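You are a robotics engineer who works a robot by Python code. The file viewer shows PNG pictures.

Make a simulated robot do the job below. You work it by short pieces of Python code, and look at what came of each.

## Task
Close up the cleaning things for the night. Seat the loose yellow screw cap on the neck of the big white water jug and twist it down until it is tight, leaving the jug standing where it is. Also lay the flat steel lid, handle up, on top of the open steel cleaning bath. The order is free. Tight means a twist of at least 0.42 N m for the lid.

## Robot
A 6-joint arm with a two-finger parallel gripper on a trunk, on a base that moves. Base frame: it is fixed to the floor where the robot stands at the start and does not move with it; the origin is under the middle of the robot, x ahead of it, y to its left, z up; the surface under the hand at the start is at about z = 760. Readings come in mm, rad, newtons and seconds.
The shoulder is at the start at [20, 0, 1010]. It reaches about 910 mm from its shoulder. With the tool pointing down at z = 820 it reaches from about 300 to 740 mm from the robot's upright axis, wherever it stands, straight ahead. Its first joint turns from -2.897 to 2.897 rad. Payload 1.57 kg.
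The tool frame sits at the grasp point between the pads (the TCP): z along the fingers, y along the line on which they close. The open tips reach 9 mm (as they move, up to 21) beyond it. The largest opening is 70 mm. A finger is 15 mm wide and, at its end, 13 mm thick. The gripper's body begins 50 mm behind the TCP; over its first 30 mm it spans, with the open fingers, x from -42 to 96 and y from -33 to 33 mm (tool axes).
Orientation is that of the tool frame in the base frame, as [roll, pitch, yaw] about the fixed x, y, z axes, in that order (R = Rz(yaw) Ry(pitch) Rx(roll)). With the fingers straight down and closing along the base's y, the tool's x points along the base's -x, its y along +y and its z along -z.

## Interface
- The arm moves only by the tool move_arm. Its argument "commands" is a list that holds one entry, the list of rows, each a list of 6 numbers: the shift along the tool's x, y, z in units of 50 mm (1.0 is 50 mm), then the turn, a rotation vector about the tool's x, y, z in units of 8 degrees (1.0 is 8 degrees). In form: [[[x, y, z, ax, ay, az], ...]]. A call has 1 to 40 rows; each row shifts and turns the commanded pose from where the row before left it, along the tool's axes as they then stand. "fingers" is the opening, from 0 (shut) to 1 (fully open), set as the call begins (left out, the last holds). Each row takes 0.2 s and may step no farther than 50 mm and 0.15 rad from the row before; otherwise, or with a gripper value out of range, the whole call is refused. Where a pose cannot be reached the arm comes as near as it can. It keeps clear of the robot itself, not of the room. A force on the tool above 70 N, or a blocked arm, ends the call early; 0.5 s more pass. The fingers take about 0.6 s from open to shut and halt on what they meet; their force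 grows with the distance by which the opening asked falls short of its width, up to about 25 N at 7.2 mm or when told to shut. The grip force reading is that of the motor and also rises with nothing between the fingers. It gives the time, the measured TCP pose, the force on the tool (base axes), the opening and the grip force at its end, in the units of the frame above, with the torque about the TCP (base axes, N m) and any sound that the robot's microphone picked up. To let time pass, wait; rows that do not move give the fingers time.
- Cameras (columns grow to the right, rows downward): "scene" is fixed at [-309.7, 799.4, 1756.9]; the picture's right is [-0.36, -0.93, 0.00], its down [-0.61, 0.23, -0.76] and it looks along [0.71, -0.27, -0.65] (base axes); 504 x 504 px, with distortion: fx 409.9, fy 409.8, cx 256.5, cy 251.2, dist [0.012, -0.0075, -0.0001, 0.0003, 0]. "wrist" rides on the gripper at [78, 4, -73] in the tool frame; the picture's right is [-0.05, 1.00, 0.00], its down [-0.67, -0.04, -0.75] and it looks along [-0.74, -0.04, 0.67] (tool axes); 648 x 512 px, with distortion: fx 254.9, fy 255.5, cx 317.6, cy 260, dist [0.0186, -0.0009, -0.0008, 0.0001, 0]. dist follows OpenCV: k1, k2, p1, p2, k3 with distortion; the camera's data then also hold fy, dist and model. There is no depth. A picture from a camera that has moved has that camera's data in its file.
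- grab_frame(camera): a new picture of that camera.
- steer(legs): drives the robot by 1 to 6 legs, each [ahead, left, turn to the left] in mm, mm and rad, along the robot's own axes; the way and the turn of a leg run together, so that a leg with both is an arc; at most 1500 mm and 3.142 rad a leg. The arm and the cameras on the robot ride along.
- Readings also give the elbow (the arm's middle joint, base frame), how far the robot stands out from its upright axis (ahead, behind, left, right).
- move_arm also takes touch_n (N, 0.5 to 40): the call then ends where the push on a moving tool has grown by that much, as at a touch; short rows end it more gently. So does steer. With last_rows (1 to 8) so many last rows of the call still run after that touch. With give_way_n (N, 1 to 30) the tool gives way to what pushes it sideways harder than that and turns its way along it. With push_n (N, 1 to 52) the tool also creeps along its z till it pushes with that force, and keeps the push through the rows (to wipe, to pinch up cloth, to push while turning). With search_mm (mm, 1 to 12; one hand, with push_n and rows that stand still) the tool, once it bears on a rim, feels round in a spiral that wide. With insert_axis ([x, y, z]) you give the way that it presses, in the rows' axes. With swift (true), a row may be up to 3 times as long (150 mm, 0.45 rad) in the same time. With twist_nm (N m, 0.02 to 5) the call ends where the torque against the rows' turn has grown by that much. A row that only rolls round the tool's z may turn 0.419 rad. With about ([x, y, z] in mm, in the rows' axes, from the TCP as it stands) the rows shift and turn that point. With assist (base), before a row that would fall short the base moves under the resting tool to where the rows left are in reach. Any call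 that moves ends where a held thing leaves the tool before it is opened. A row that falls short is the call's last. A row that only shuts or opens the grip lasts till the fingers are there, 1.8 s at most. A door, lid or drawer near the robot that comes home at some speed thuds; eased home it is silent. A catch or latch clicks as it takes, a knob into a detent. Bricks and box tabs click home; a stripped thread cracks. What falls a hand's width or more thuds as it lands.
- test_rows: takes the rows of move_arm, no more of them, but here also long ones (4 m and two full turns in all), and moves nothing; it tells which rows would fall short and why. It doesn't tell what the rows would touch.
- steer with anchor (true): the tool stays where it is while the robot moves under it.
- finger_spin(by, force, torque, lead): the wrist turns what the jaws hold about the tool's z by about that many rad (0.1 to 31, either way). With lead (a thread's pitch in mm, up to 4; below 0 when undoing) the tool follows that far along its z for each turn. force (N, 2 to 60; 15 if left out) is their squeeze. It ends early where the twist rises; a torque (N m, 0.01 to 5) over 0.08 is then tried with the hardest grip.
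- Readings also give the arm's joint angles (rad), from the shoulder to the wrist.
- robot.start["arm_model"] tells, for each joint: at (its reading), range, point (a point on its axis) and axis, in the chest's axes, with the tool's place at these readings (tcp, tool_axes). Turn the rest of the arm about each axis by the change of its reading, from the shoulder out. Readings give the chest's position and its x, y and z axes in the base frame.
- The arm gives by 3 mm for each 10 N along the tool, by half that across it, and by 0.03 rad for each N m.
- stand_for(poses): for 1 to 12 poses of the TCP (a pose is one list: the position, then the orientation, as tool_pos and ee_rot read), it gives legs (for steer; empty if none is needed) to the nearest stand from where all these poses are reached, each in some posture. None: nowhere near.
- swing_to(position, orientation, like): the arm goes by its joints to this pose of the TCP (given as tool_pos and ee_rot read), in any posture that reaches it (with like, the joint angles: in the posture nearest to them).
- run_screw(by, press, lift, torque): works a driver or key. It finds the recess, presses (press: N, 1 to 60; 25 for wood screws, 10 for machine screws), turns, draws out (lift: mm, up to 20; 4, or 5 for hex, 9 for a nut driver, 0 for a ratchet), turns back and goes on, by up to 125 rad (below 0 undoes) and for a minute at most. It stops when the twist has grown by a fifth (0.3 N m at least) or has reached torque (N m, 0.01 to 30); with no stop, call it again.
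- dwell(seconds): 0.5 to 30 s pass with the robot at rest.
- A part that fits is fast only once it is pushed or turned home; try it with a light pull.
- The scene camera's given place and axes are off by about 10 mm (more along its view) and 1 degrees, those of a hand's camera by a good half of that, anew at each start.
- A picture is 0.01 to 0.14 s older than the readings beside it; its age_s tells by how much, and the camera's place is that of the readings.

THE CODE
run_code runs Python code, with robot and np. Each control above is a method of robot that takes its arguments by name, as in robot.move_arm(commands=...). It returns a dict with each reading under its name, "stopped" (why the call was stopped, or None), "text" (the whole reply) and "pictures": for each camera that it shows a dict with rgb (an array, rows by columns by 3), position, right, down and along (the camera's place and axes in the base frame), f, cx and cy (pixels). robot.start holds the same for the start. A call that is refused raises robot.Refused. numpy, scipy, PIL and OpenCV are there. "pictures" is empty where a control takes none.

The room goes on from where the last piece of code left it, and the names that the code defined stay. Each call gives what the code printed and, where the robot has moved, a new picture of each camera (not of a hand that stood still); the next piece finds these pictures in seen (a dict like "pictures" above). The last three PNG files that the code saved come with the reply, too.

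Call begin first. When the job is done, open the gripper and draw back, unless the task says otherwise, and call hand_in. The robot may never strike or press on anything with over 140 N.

Request:
begin()

```text
The code runs in /workdir/runs/start0.
t: 0.0
tool_pos: [442.1, -81.2, 1201.7]
ee_rot: [3.142, -0.001, 3.141]
contact_force: [-0.3, 0.2, 0.7]
wrist_torque: [0.01, -0.02, 0.01]
finger_gap: 69.5
grasp_force: 0.1
joint angles: [0.194, 0.091, 0.0, 1.51, 0.0, 1.543, -0.192]
elbow: [89.9, -17.8, 1366.2]
robot x, y, heading: [-1.7, 0.1, -0.002]
stands out: [488.0, 325.0, 286.0, 285.0]
chest position: [1.1, 0.3, 1010.1]
chest axes: [[1.0, 0.0, -0.001], [0.0, 1.0, -0.0005], [0.001, 0.0005, 1.0]]
at 0 s; pictures: scene, wrist
```

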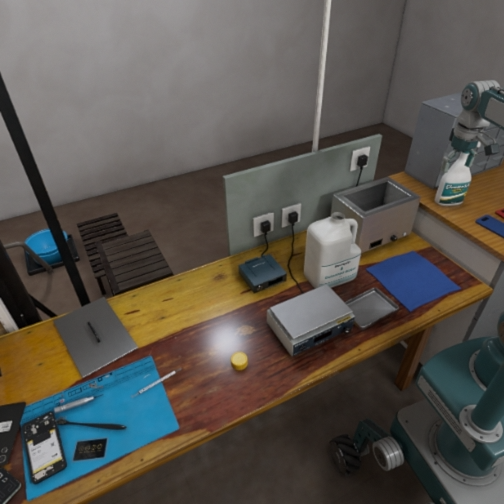

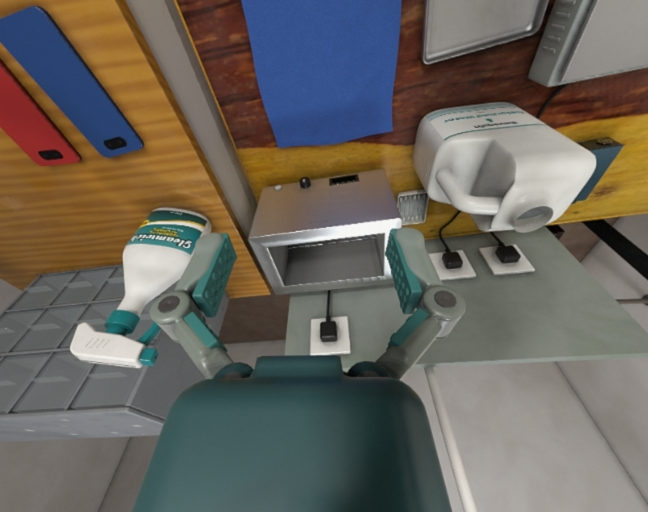

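```python
import json, cv2
from PIL import Image
s=robot.start
for k,v in s.items():
    if k not in('pictures','text'): print(k, v)
for c,p in s['pictures'].items():
    print(c,{k:v for k,v in p.items() if k!='rgb'})
Image.fromarray(s['pictures']['scene']['rgb']).resize((1512,1512),Image.LANCZOS).save('scene.png')
Image.fromarray(s['pictures']['wrist']['rgb']).resize((1620,1280),Image.LANCZOS).save('wrist.png')
print([m for m in dir(robot) if not m.startswith('_')])
```

```text
stopped None
t 0.0
tool_pos [442.1, -81.2, 1201.7]
ee_rot [3.142, -0.001, 3.141]
contact_force [-0.3, 0.2, 0.7]
wrist_torque [0.01, -0.02, 0.01]
finger_gap 69.5
grasp_force 0.1
joint angles [0.194, 0.091, 0.0, 1.51, 0.0, 1.543, -0.192]
elbow [89.9, -17.8, 1366.2]
robot x, y, heading [-1.7, 0.1, -0.002]
stands out [488.0, 325.0, 286.0, 285.0]
chest position [1.1, 0.3, 1010.1]
chest axes [[1.0, 0.0, -0.001], [0.0, 1.0, -0.0005], [0.001, 0.0005, 1.0]]
arm_model {'at': [0.19286, 0.09023, 0.0, 1.50901, 0.00017, 1.54235, -0.19216], 'range': [[-2.86234, 2.86234], [-1.46608, 2.05949], [0.0, 0.0], [0.03491, 2.56563], [-2.86234, 2.86234], [-2.00713, 2.00713], [-3.00197, 3.00197]], 'point': [[19.2, -0.4, -166.4], [19.0, -0.5, 1.1], [28.5, -2.4, 109.4], [87.9, -14.2, 358.5], [201.3, -36.3, 393.3], [440.0, -83.0, 386.6], [440.0, -82.9, 316.6]], 'axis': [[0.001, 0.0005, -1.0], [0.1917, 0.9814, 0.0006], [0.0, 0.0, 0.0], [0.1917, 0.9814, 0.0006], [0.9811, -0.1916, -0.0276], [0.1917, 0.9814, 0.0007], [0.0009, 0.0006, -1.0]], 'slides': [False, False, False, False, False, False, False], 'tcp': [440.2, -82.8, 195.5], 'tool_axes': [[-1.0, 0.0007, -0.0009], [0.0007, 1.0, 0.0006], [0.0009, 0.0006, -1.0]]}
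scene {'position': array([-309.7,  799.4, 1756.9]), 'right': array([-0.3568, -0.9342,  0.    ]), 'down': array([-0.6071,  0.2319, -0.76  ]), 'along': array([ 0.71  , -0.2712, -0.6499]), 'f': 409.9, 'cx': 256.5, 'cy': 251.2, 'fy': 409.8, 'dist': array([ 0.012 , -0.0075, -0.0001,  0.0003,  0.    ]), 'model': 'radial', 'age_s': 0.118}
wrist {'position': array([ 365.8,  -77.9, 1276.2]), 'right': array([0.055 , 0.9984, 0.0013]), 'down': array([ 0.6659, -0.0376,  0.7451]), 'along': array([ 0.744 , -0.04  , -0.6669]), 'f': 254.9, 'cx': 317.6, 'cy': 260.0, 'fy': 255.5, 'dist': array([ 0.0186, -0.0009, -0.0008,  0.0001,  0.    ]), 'model': 'radial', 'age_s': 0.133}
['Refused', 'start']
at 0 s; pictures: scene.png, wrist.png
```

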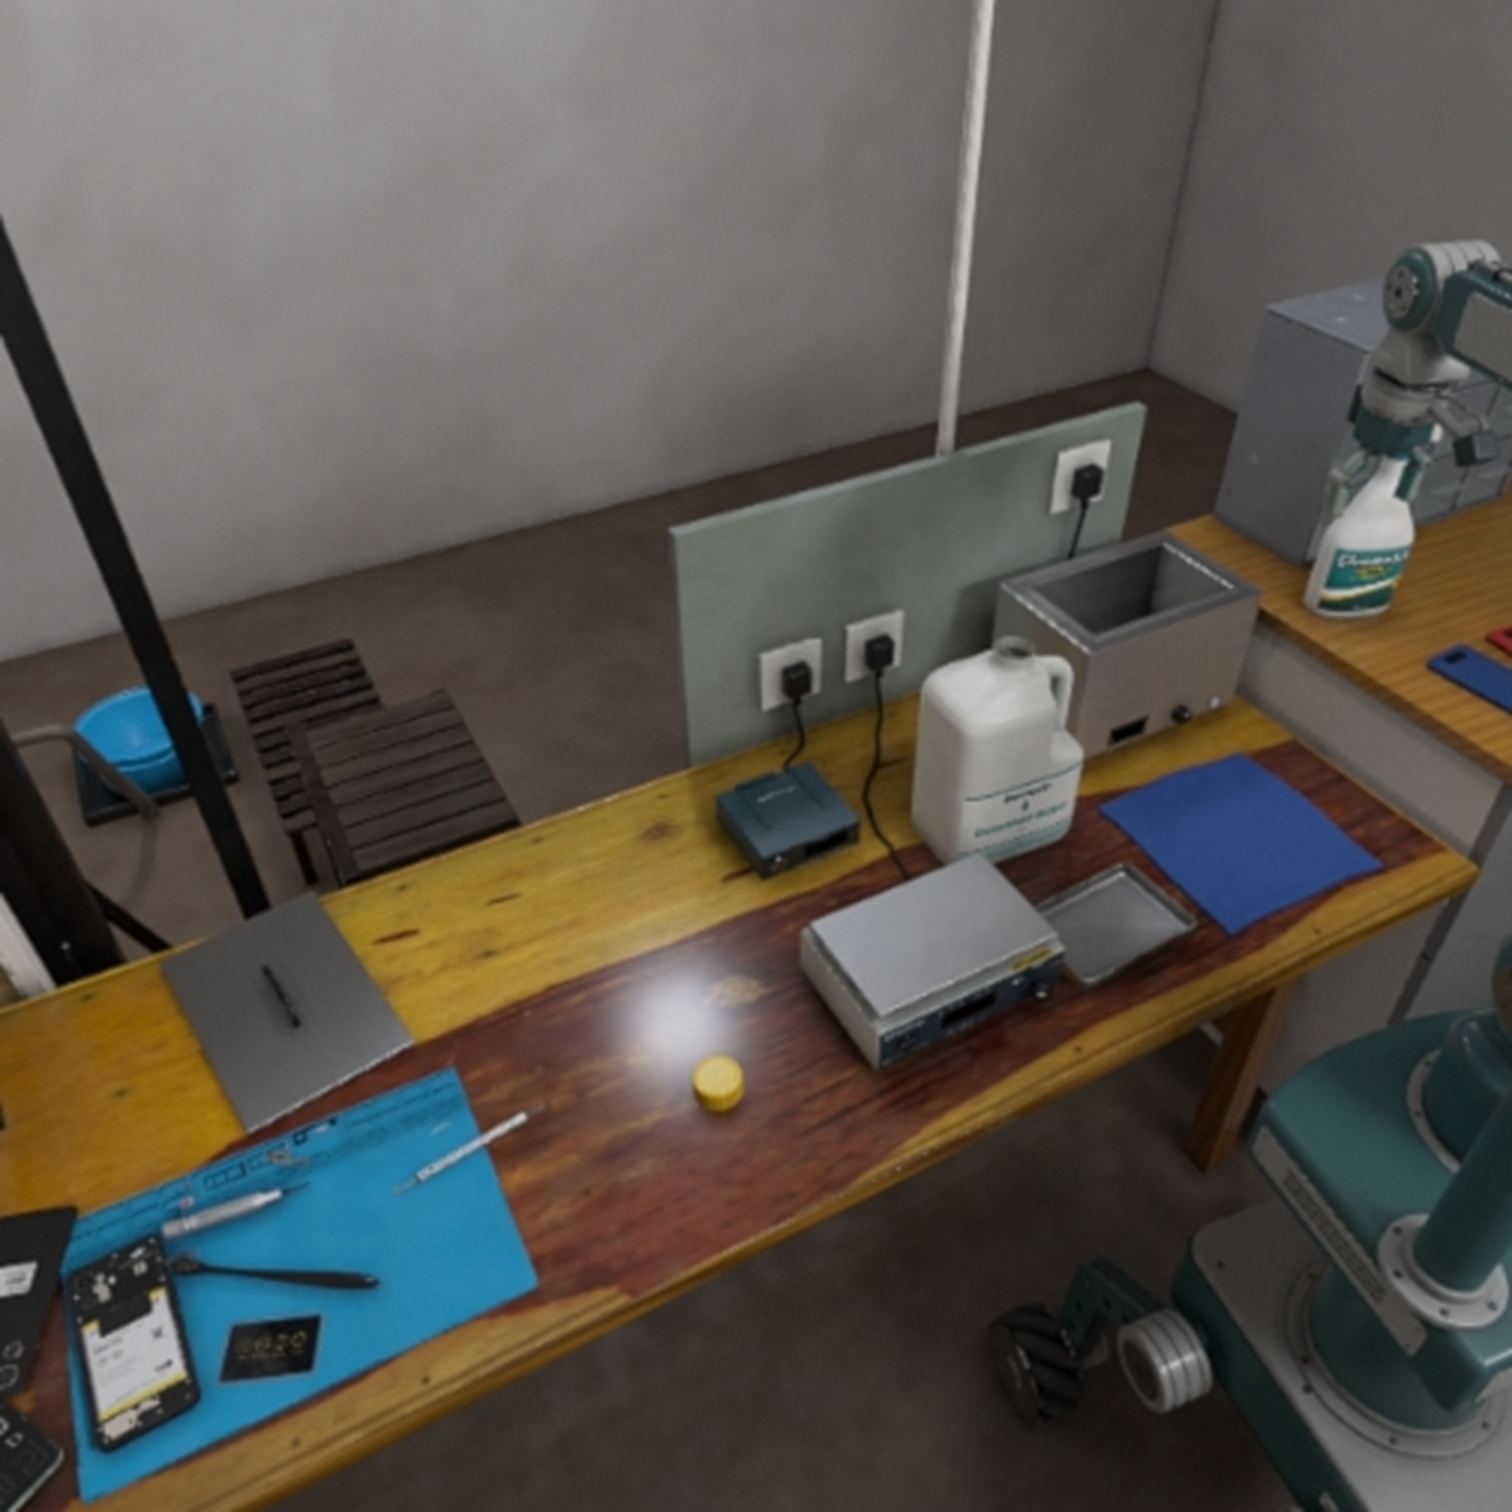

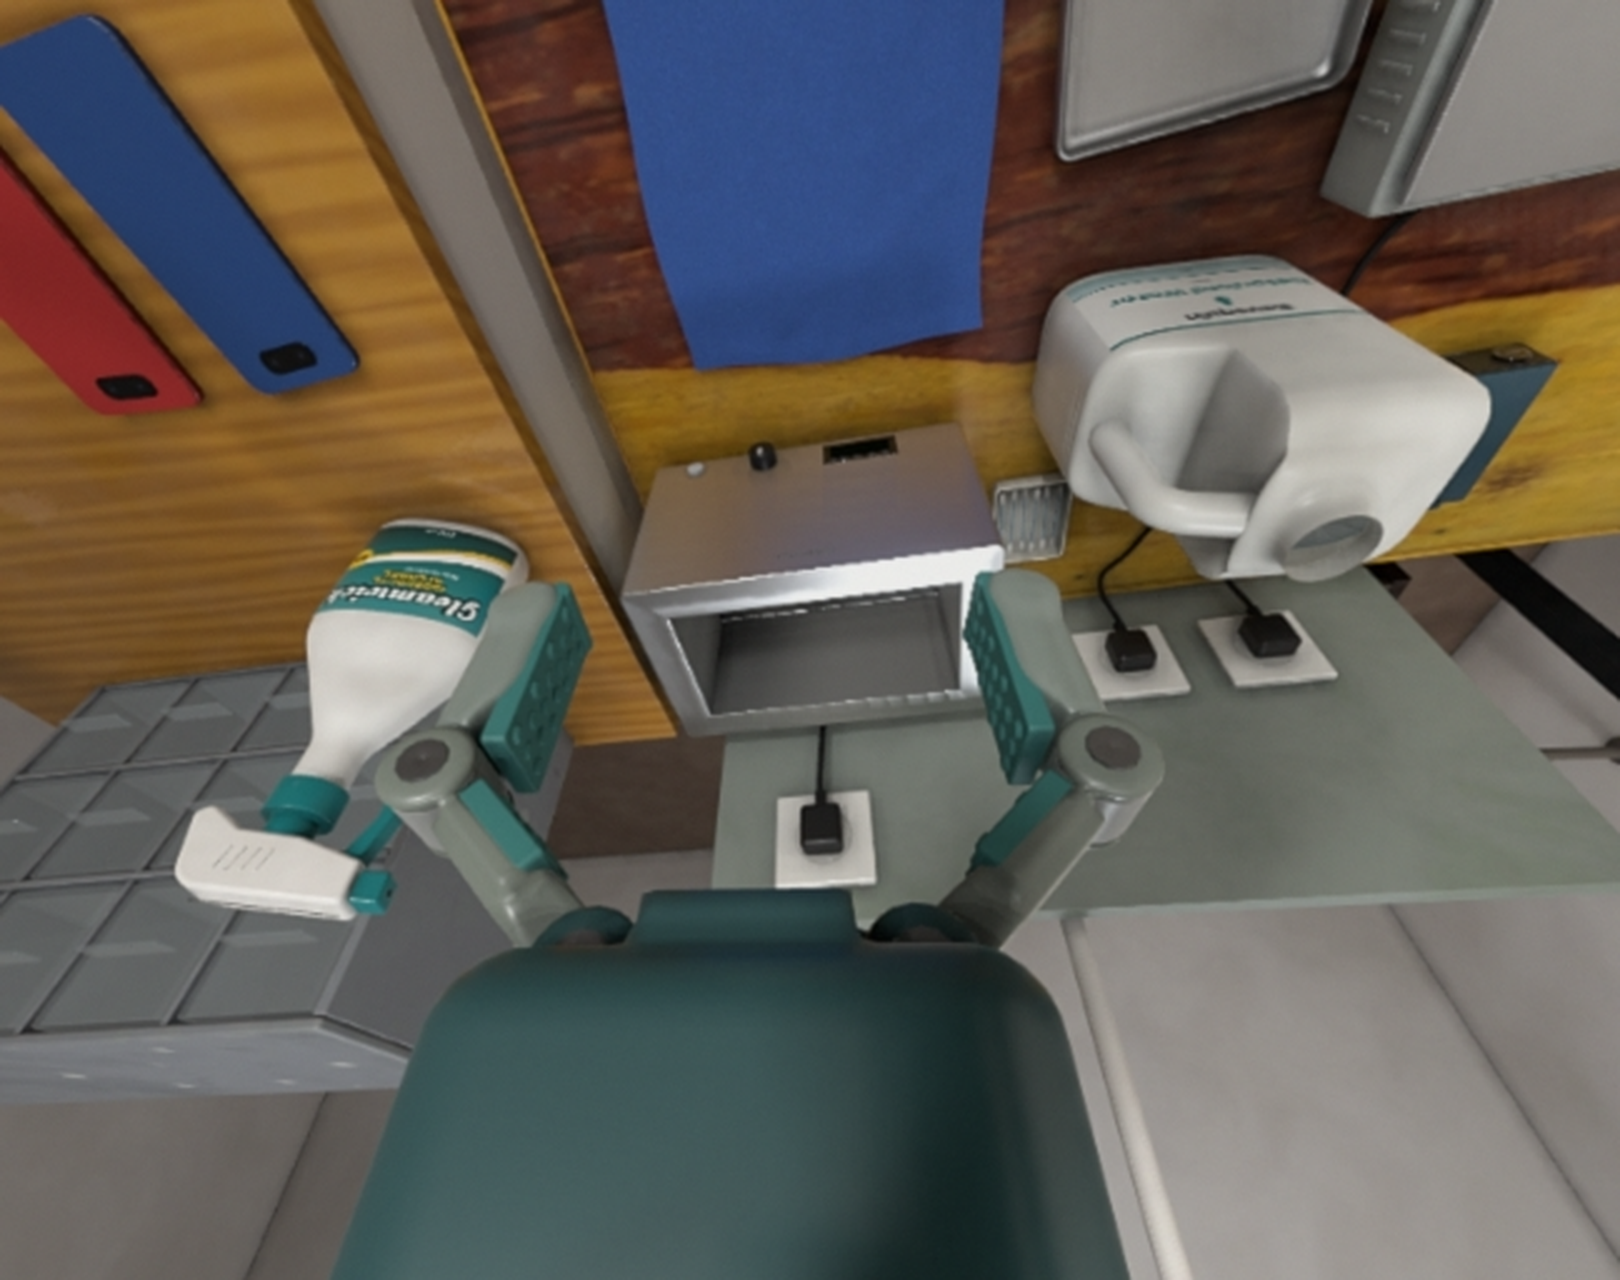

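```python
from scipy.spatial.transform import Rotation as Rot
np.set_printoptions(precision=2,suppress=True,linewidth=150)
def K(p): return np.array([[p['f'],0,p['cx']],[0,p.get('fy',p['f']),p['cy']],[0,0,1.]])
def Rc(p): return np.array([p['right'],p['down'],p['along']]).T
def ray(p,u,v):
    n=cv2.undistortPoints(np.array([[[u,v]]],float),K(p),np.array(p['dist'],float))[0,0]
    d=Rc(p)@np.array([n[0],n[1],1.]); return np.array(p['position'],float),d/np.linalg.norm(d)
def onz(p,u,v,z):
    o,d=ray(p,u,v); return o+d*(z-o[2])/d[2]
def proj(p,X):
    X=np.atleast_2d(np.array(X,float)); Xc=(X-p['position'])@Rc(p)
    return cv2.projectPoints(Xc,np.zeros(3),np.zeros(3),K(p),np.array(p['dist'],float))[0][:,0]
def tri(obs):
    A=np.zeros((3,3));b=np.zeros(3);rs=[]
    for p,u,v in obs:
        o,d=ray(p,u,v);M=np.eye(3)-np.outer(d,d);A+=M;b+=M@o;rs.append((M,o))
    X=np.linalg.solve(A,b); return X,[round(float(np.linalg.norm(M@(X-o))),1) for M,o in rs]
S0=s['pictures']['scene'];W0=s['pictures']['wrist']
print('cap',onz(S0,718/3,1077/3,780))
print('lid corners',[onz(S0,u/3,v/3,762) for u,v in[(160,962),(315,893),(413,1043),(247,1133)]])
print('handle',onz(S0,267/3,968/3,785),onz(S0,297/3,1022/3,785))
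print('neck',tri([(S0,1015/3,650/3),(W0,1335/2.5,545/2.5)]))
print('bath FL',tri([(S0,1090/3,652/3),(W0,1003/2.5,548/2.5)]))
print('bath FR',tri([(S0,1260/3,592/3),(W0,622/2.5,597/2.5)]))
print('bath BR',tri([(S0,1167/3,532/3),(W0,688/2.5,735/2.5)]))
print('cloth',tri([(S0,1100/3,805/3),(W0,981/2.5,329/2.5)]),tri([(S0,1245/3,753/3),(W0,696/2.5,369/2.5)]))
print('table front',[onz(S0,u/3,v/3,760) for u,v in[(1478,868),(700,1245),(150,1500)]])
print('table back',[onz(S0,u/3,v/3,760) for u,v in[(690,768),(0,1012)]])
```

```text
cap [340.3  602.65 780.  ]
lid corners [array([ 692.01, 1093.39,  762.  ]), array([735.2 , 934.46, 762.  ]), array([495.49, 864.05, 762.  ]), array([ 449.34, 1020.31,  762.  ])]
handle [622.   986.14 785.  ] [541.85 963.52 785.  ]
neck (array([ 584.98,  186.33, 1009.43]), [9.5, 9.5])
bath FL (array([640.95,  46.22, 932.56]), [9.4, 9.4])
bath FR (array([ 684.29, -226.7 ,  921.45]), [7.2, 7.2])
bath BR (array([ 843.5 , -201.41,  931.71]), [12.4, 12.4])
cloth (array([566.42,  50.39, 759.67]), [12.2, 12.2]) (array([ 588.63, -175.68,  752.42]), [11.7, 11.7])
table front [array([ 311.46, -288.21,  760.  ]), array([200.55, 667.73, 760.  ]), array([ 159.31, 1103.02,  760.  ])]
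table back [array([788.82, 484.52, 760.  ]), array([ 682.56, 1243.1 ,  760.  ])]
at 0 s; pictures: none, as the robot has not moved
```

```python
last=s
LOG=[]  # (tag, reply)
def RR(e): return Rot.from_euler('xyz',e).as_matrix()
def pose(r=None):
    r=r or last
    return np.array(r['tool_pos'],float),RR(r['ee_rot'])
def Rdown(yaw_deg=0,pitch_deg=0):
    # yaw 0: tool x along -x base; pitch>0: fingers lean forward (away from camera side)
    return Rot.from_euler('z',yaw_deg,degrees=True).as_matrix()@Rot.from_euler('y',-pitch_deg,degrees=True).as_matrix()@np.diag([-1.,1,-1])
def rows_to(p0,R0,p1,R1,step=30,astep=0.1):
    rv=Rot.from_matrix(R0.T@R1).as_rotvec()
    n=max(1,int(np.ceil(np.linalg.norm(p1-p0)/step)),int(np.ceil(np.linalg.norm(rv)/astep)))
    rows=[];Rk=R0.copy();dR=Rot.from_rotvec(rv/n).as_matrix()
    for i in range(n):
        rows.append([float(x) for x in list(Rk.T@(p1-p0)/n/50)+list(np.degrees(rv/n)/8)]);Rk=Rk@dR
    return rows
def show(r):
    print('t',r['t'],'pos',r['tool_pos'],'rot',r['ee_rot'],'F',r['contact_force'],'T',r['wrist_torque'],'gap',r['finger_gap'],'gf',r['grasp_force'],'stopped',r['stopped'])
    for k in r:
        if k not in ('t','tool_pos','ee_rot','contact_force','wrist_torque','finger_gap','grasp_force','stopped','text','pictures','joint angles','elbow','robot x, y, heading','stands out','chest position','chest axes'): print('   ',k,r[k])
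def call(fn,tag=None,**kw):
    global last
    r=getattr(robot,fn)(**kw); last=r; LOG.append((tag,r)); show(r); return r
def goto(p1,R1=None,step=30,astep=0.1,tag=None,hold=0,**kw):
    p0,R0=pose()
    if R1 is None: R1=R0
    rows=rows_to(p0,R0,np.array(p1,float),R1,step,astep)+[[0.]*6]*hold
    while len(rows)>40:
        r=call('move_arm',commands=[rows[:40]],**kw); rows=rows[40:]
        if r['stopped']: return r
    return call('move_arm',tag=tag,commands=[rows],**kw)
def test(p1,R1=None):
    p0,R0=pose()
    if R1 is None: R1=R0
    print(robot.test_rows(commands=[rows_to(p0,R0,np.array(p1,float),R1,50,0.15)])['text'])
V={}
def snap(tag,save=True,sc=2):
    r=robot.grab_frame(camera='wrist'); p=r['pictures']['wrist']; p['tp'],p['tR']=pose(); V[tag]=p
    if save: Image.fromarray(p['rgb']).resize((648*sc,512*sc),Image.LANCZOS).save(f'{tag}.png')
    return p
def crop(p,u,v,w,name,sc=8,h=None):
    h=h or w
    u0=int(u-w/2);v0=int(v-h/2)
    Image.fromarray(p['rgb']).crop((u0,v0,u0+w,v0+h)).resize((w*sc,h*sc),Image.BICUBIC).save(name); print(name,'origin',u0,v0,'scale',sc)
W0['tp'],W0['tR']=pose(s);V['w0']=W0
r=goto([520,-80,1200],Rdown(7,-20)); snap('a1')
r=goto([520,170,1200],Rdown(7,-20)); snap('a2')
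print(r['text'])
```

```text
t 1.4 pos [519.2, -80.9, 1198.9] rot [3.14, -0.34, -3.021] F [-1.7, -0.3, -0.5] T [0.0, -0.02, -0.01] gap 69.5 gf 0.1 stopped None
    joints allow a turn about the tool's z of [0.0, 0.0]
t 2.2 pos [520.5, -35.3, 1200.5] rot [3.14, -0.34, -3.021] F [0.3, 0.2, 0.1] T [-0.03, 0.03, 0.04] gap 69.5 gf 0.0 stopped None
    out of reach, approached as far as the arm can row 2 (row 2: joint 5 at its end (1 is at the shoulder); short by 10.0 mm and 0.0 rad)
    joints allow a turn about the tool's z of [3.142, -2.793]
t: 2.2
tool_pos: [520.5, -35.3, 1200.5]
ee_rot: [3.14, -0.34, -3.021]
contact_force: [0.3, 0.2, 0.1]
wrist_torque: [-0.03, 0.03, 0.04]
finger_gap: 69.5
grasp_force: 0.0
joint angles: [0.051, 0.51, 0.0, 0.956, -0.065, 2.007, -0.188]
elbow: [229.3, -12.1, 1305.4]
out of reach, approached as far as the arm can: row 2 (row 2: joint 5 at its end (1 is at the shoulder); short by 10.0 mm and 0.0 rad)
joints allow a turn about the tool's z of: [3.142, -2.793]
robot x, y, heading: [-1.7, 0.1, -0.002]
stands out: [635.0, 325.0, 286.0, 285.0]
chest position: [2.4, 1.8, 1008.4]
chest axes: [[1.0, 0.0, -0.0015], [0.0, 1.0, -0.0008], [0.0015, 0.0008, 1.0]]
at 2 s; pictures: scene, wrist, a1.png, a2.png
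```

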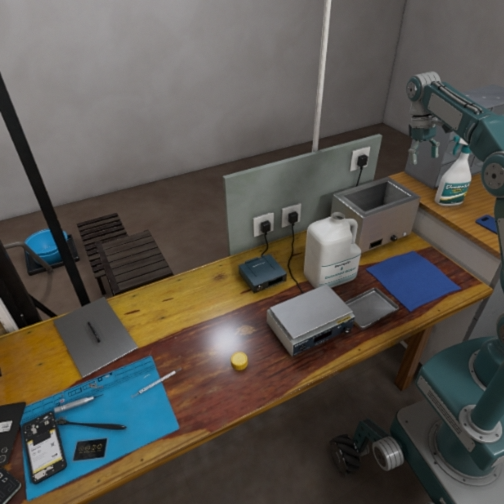

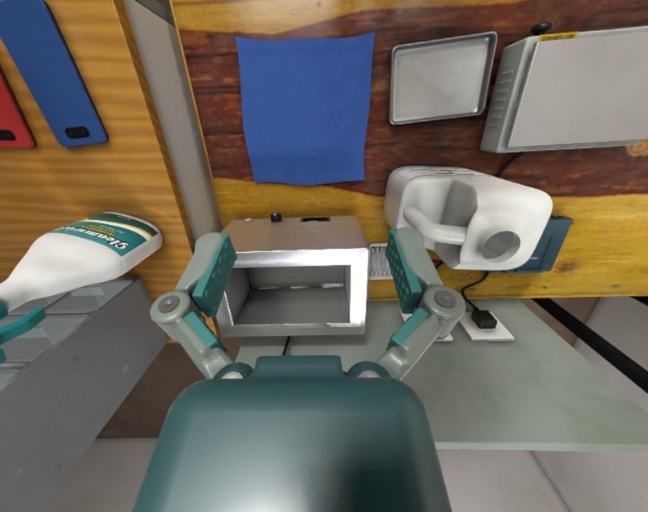

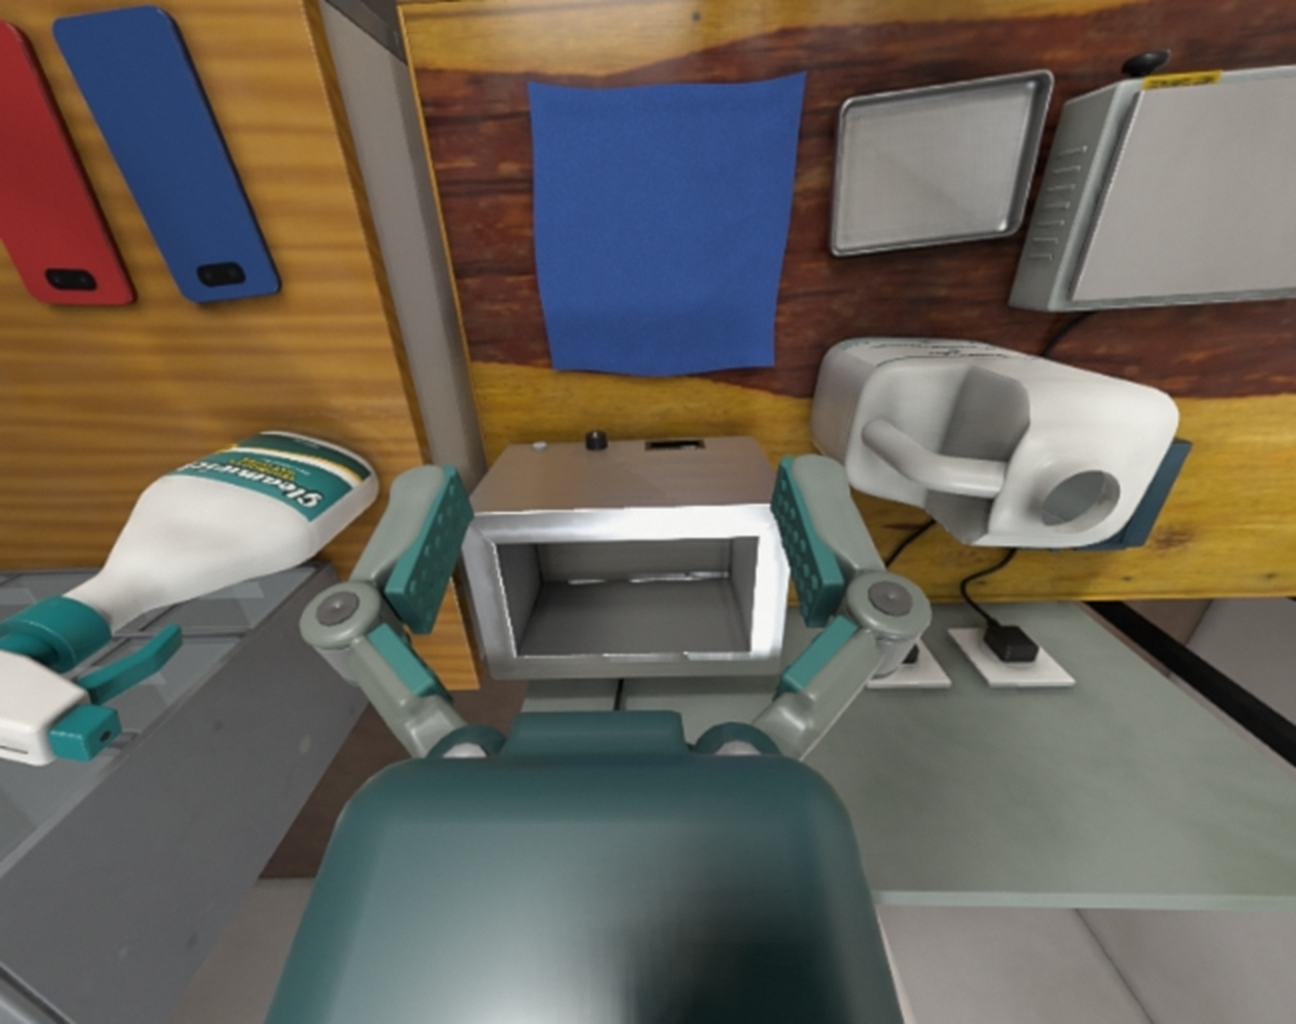

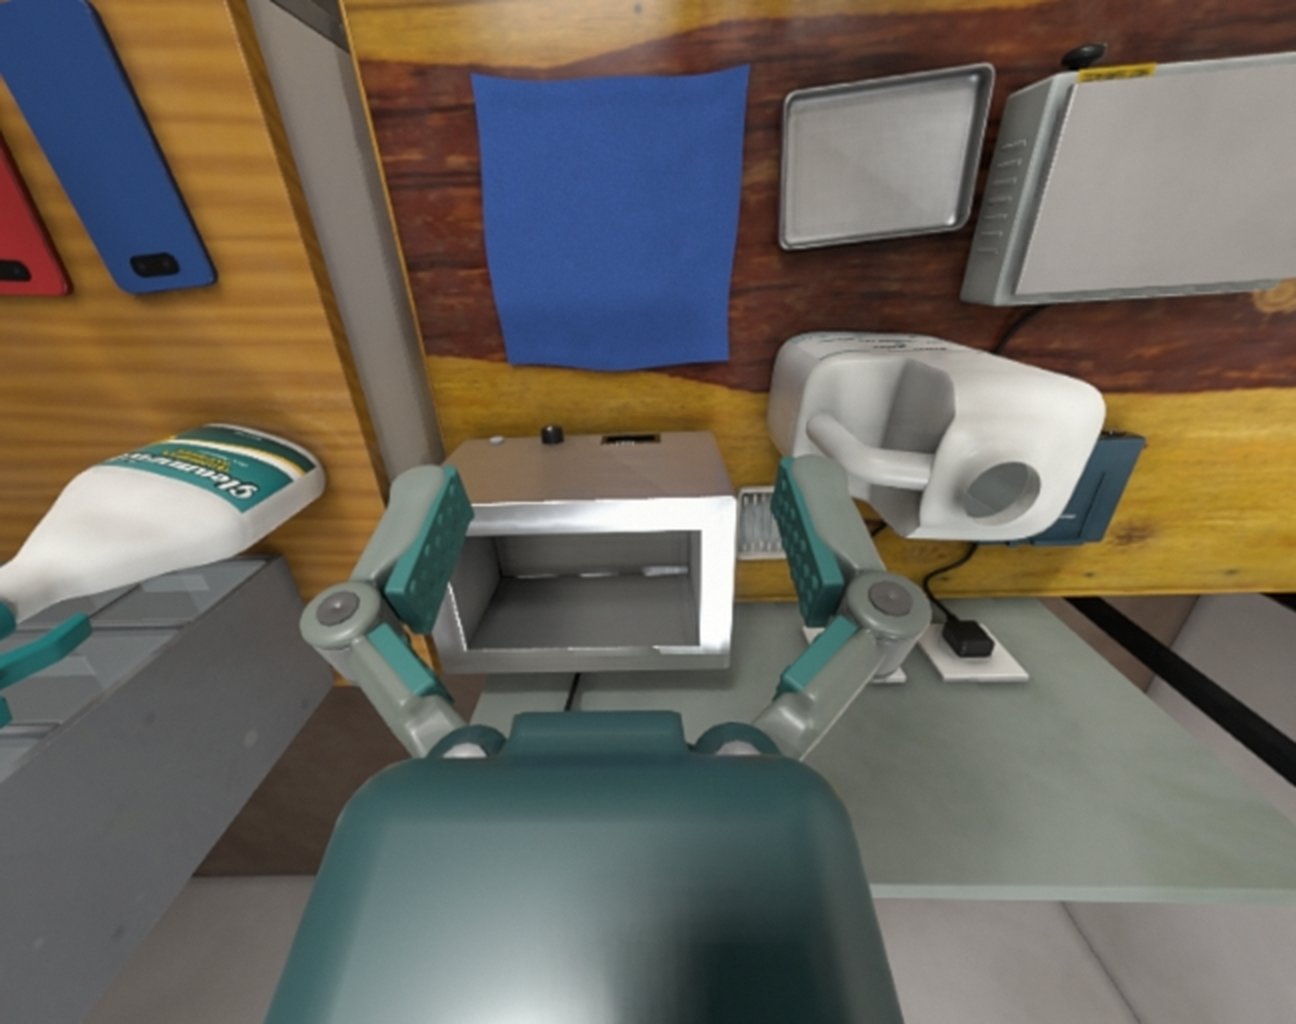

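```python
r=goto([520,40,1170],Rdown(7,0),hold=1); snap('a3')
r=goto([540,180,1150],Rdown(7,0),hold=1); snap('a4')
r=goto([500,300,1150],Rdown(-25,0),hold=1); snap('a5')
```

```text
t 4.1 pos [517.8, 39.7, 1168.6] rot [3.141, -0.002, -3.016] F [-0.1, 0.0, 0.1] T [-0.02, -0.01, -0.02] gap 69.5 gf 0.0 stopped None
    joints allow a turn about the tool's z of [2.967, -2.967]
t 5.8 pos [538.7, 180.1, 1150.2] rot [-3.14, -0.004, -3.016] F [0.8, -0.4, -0.6] T [-0.01, 0.03, 0.0] gap 69.5 gf 0.0 stopped None
    joints allow a turn about the tool's z of [2.793, -3.142]
t 7.3 pos [501.9, 300.4, 1149.5] rot [-3.138, 0.008, 2.699] F [0.5, 0.4, -0.4] T [-0.04, 0.01, 0.03] gap 69.5 gf 0.0 stopped None
    joints allow a turn about the tool's z of [1.92, -4.014]
at 7 s; pictures: scene, wrist, a3.png, a4.png, a5.png
```

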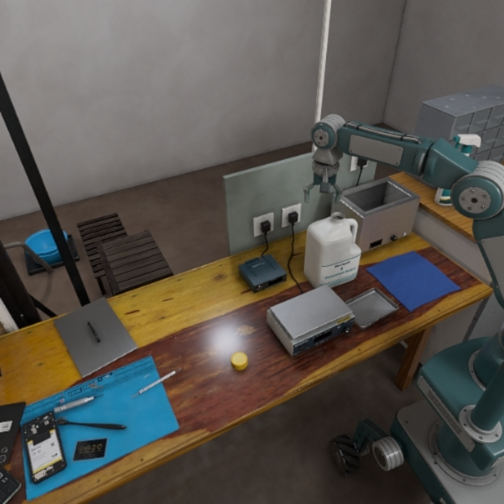

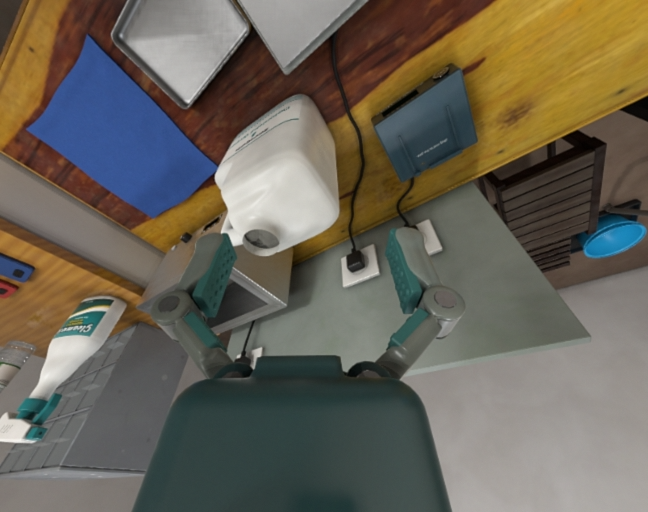

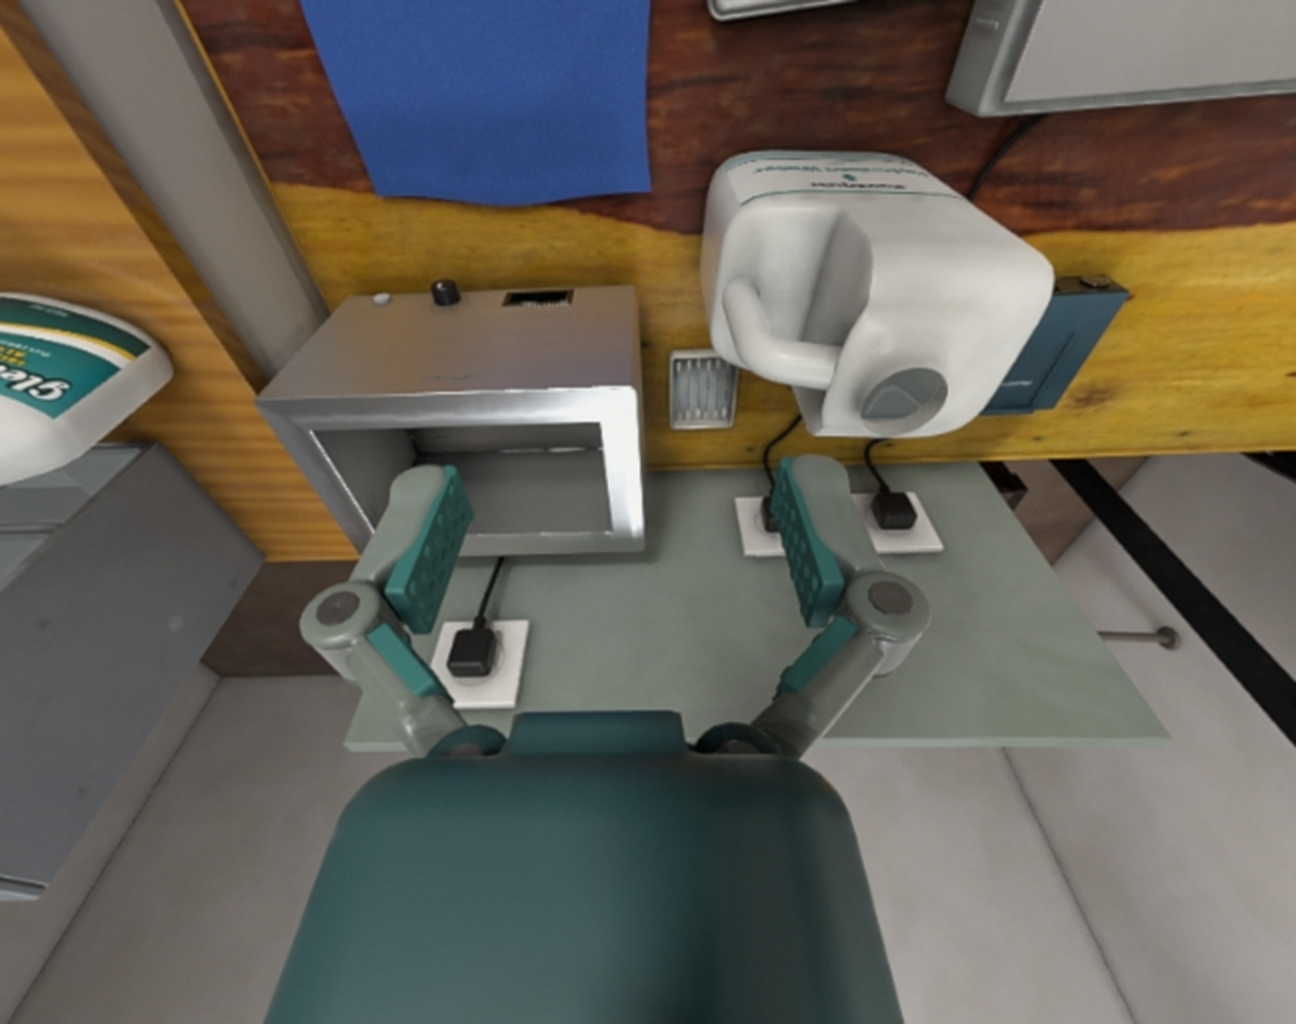

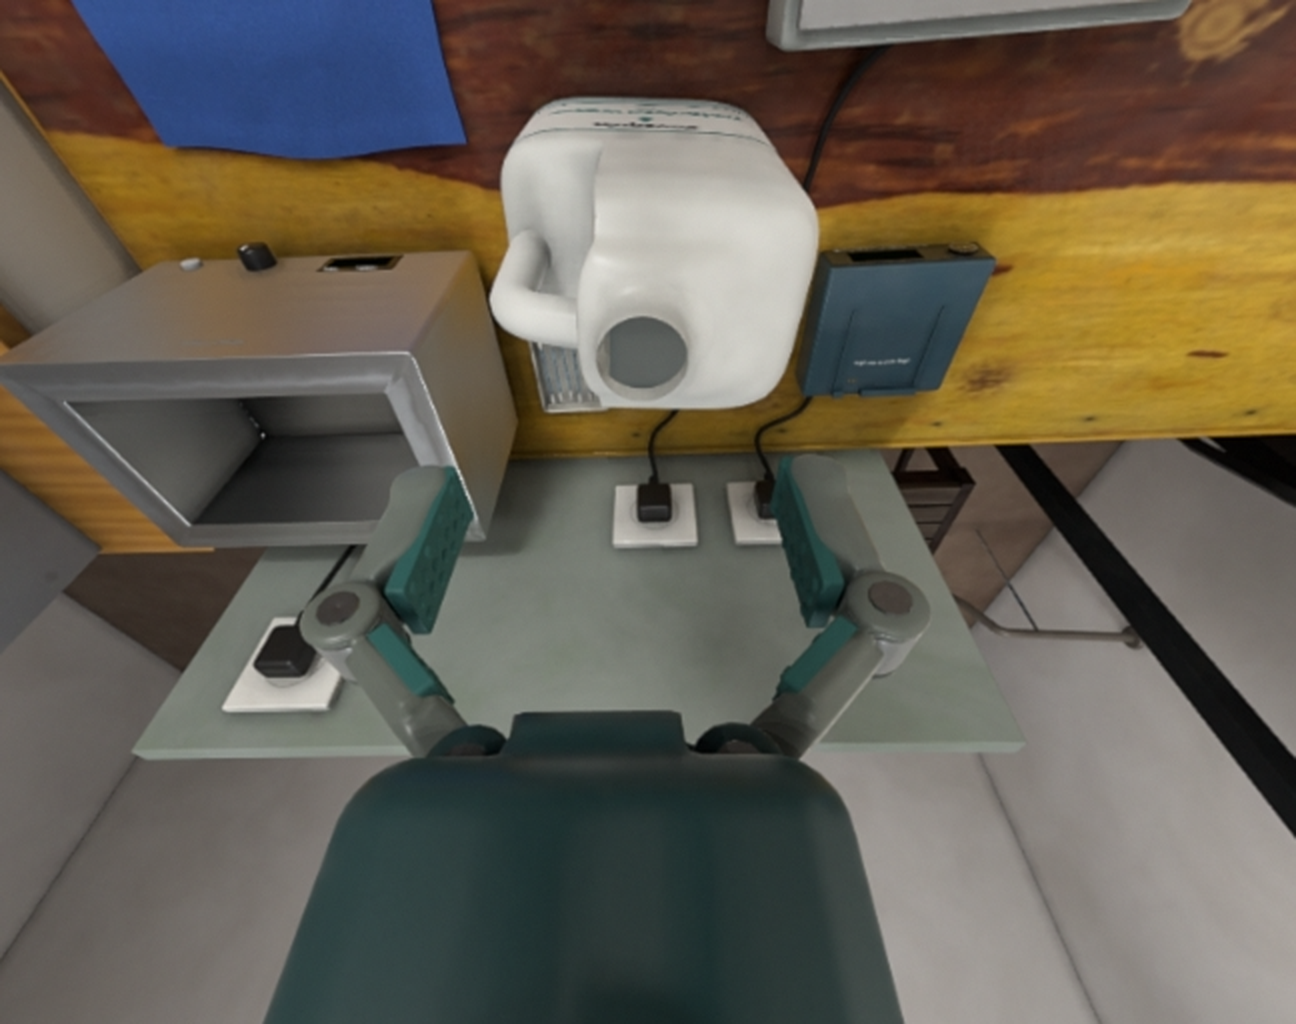

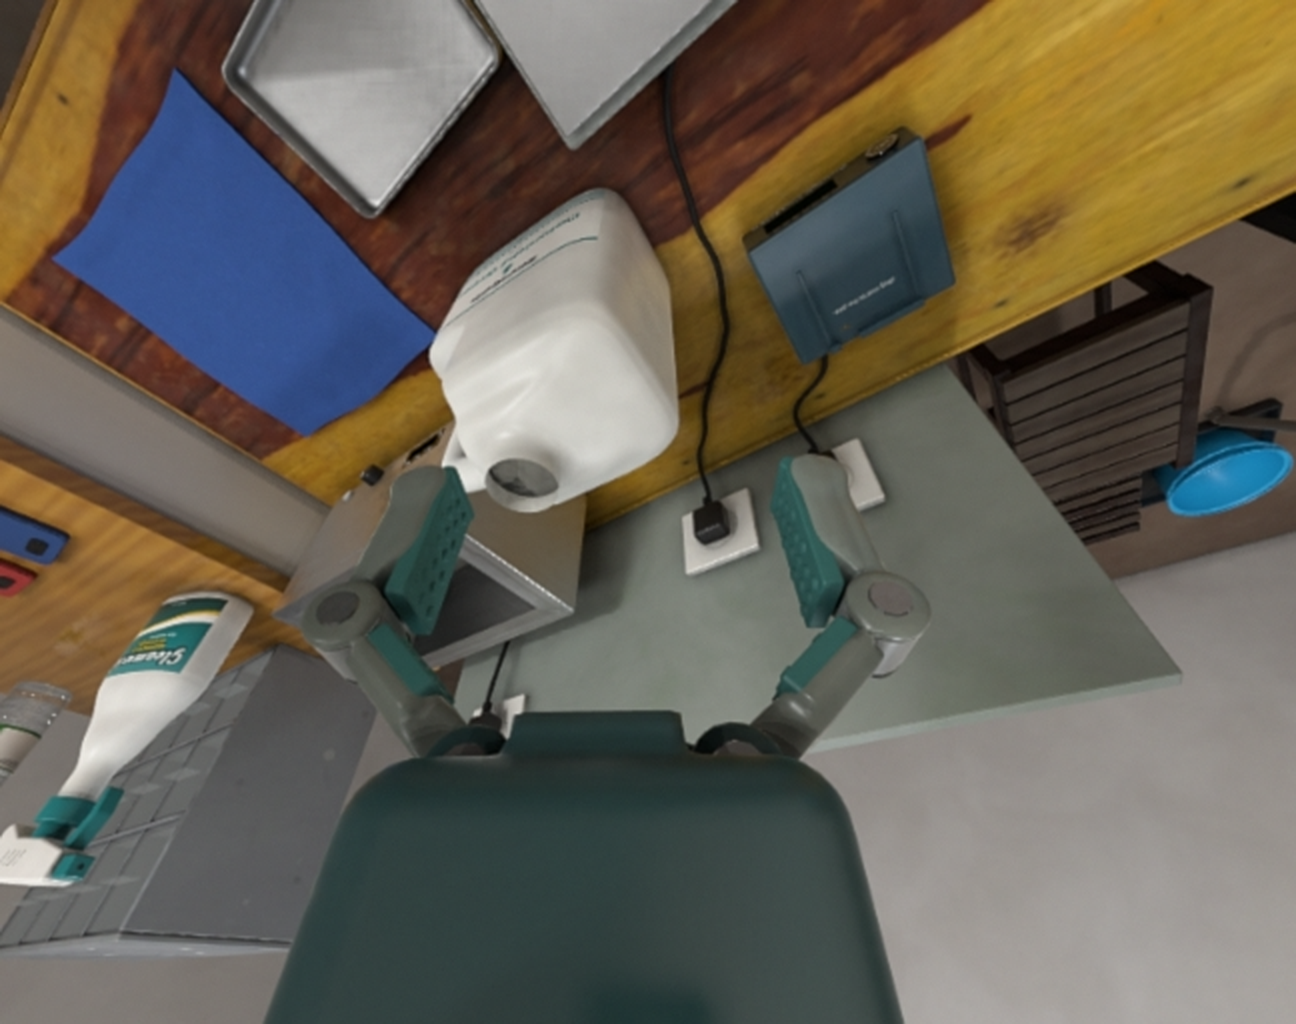

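```python
r=goto([560,260,1140],Rdown(-60,-8),hold=1); snap('a6')
r=goto([560,200,1130],Rdown(-10,-12),hold=1); snap('a7',save=False)
r=goto([560,100,1140],Rdown(40,-8),hold=1); snap('a8')
r=goto([540,120,1140],Rdown(80,-5),hold=1); snap('a9')
r=goto([450,200,1140],Rdown(30,-10),hold=1); snap('a10',save=False)
r=goto([440,330,1100],Rdown(7,-10),hold=1); snap('a11',save=False)
```

```text
t 9.2 pos [558.6, 258.4, 1139.5] rot [-3.141, -0.146, 2.095] F [-0.4, -0.1, -1.0] T [0.01, 0.0, 0.01] gap 69.5 gf 0.1 stopped None
    joints allow a turn about the tool's z of [1.396, -4.363]
t 11.4 pos [559.1, 203.4, 1130.7] rot [-3.137, -0.208, 2.971] F [-0.6, 0.4, 0.9] T [-0.01, 0.02, 0.01] gap 69.5 gf 0.1 stopped None
    joints allow a turn about the tool's z of [2.443, -3.491]
t 13.7 pos [561.4, 98.4, 1139.0] rot [3.136, -0.144, -2.446] F [0.1, 0.7, -0.3] T [0.0, 0.0, -0.01] gap 69.5 gf 0.0 stopped None
    joints allow a turn about the tool's z of [3.491, -2.443]
t 16.0 pos [540.9, 118.8, 1139.4] rot [-3.133, -0.084, -1.743] F [0.0, -0.1, -0.3] T [-0.02, 0.0, 0.0] gap 69.5 gf 0.1 stopped None
    joints allow a turn about the tool's z of [4.014, -1.745]
t 18.4 pos [449.2, 202.0, 1142.0] rot [3.14, -0.175, -2.625] F [0.3, -0.5, -0.1] T [0.0, -0.02, -0.01] gap 69.5 gf 0.1 stopped None
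    joints allow a turn about the tool's z of [2.967, -2.793]
t 20.0 pos [437.6, 327.3, 1100.5] rot [-3.141, -0.176, -3.015] F [-0.5, 0.0, -0.1] T [0.0, -0.02, 0.05] gap 69.5 gf 0.1 stopped None
    joints allow a turn about the tool's z of [2.443, -3.491]
at 20 s; pictures: scene, wrist, a6.png, a8.png, a9.png
```

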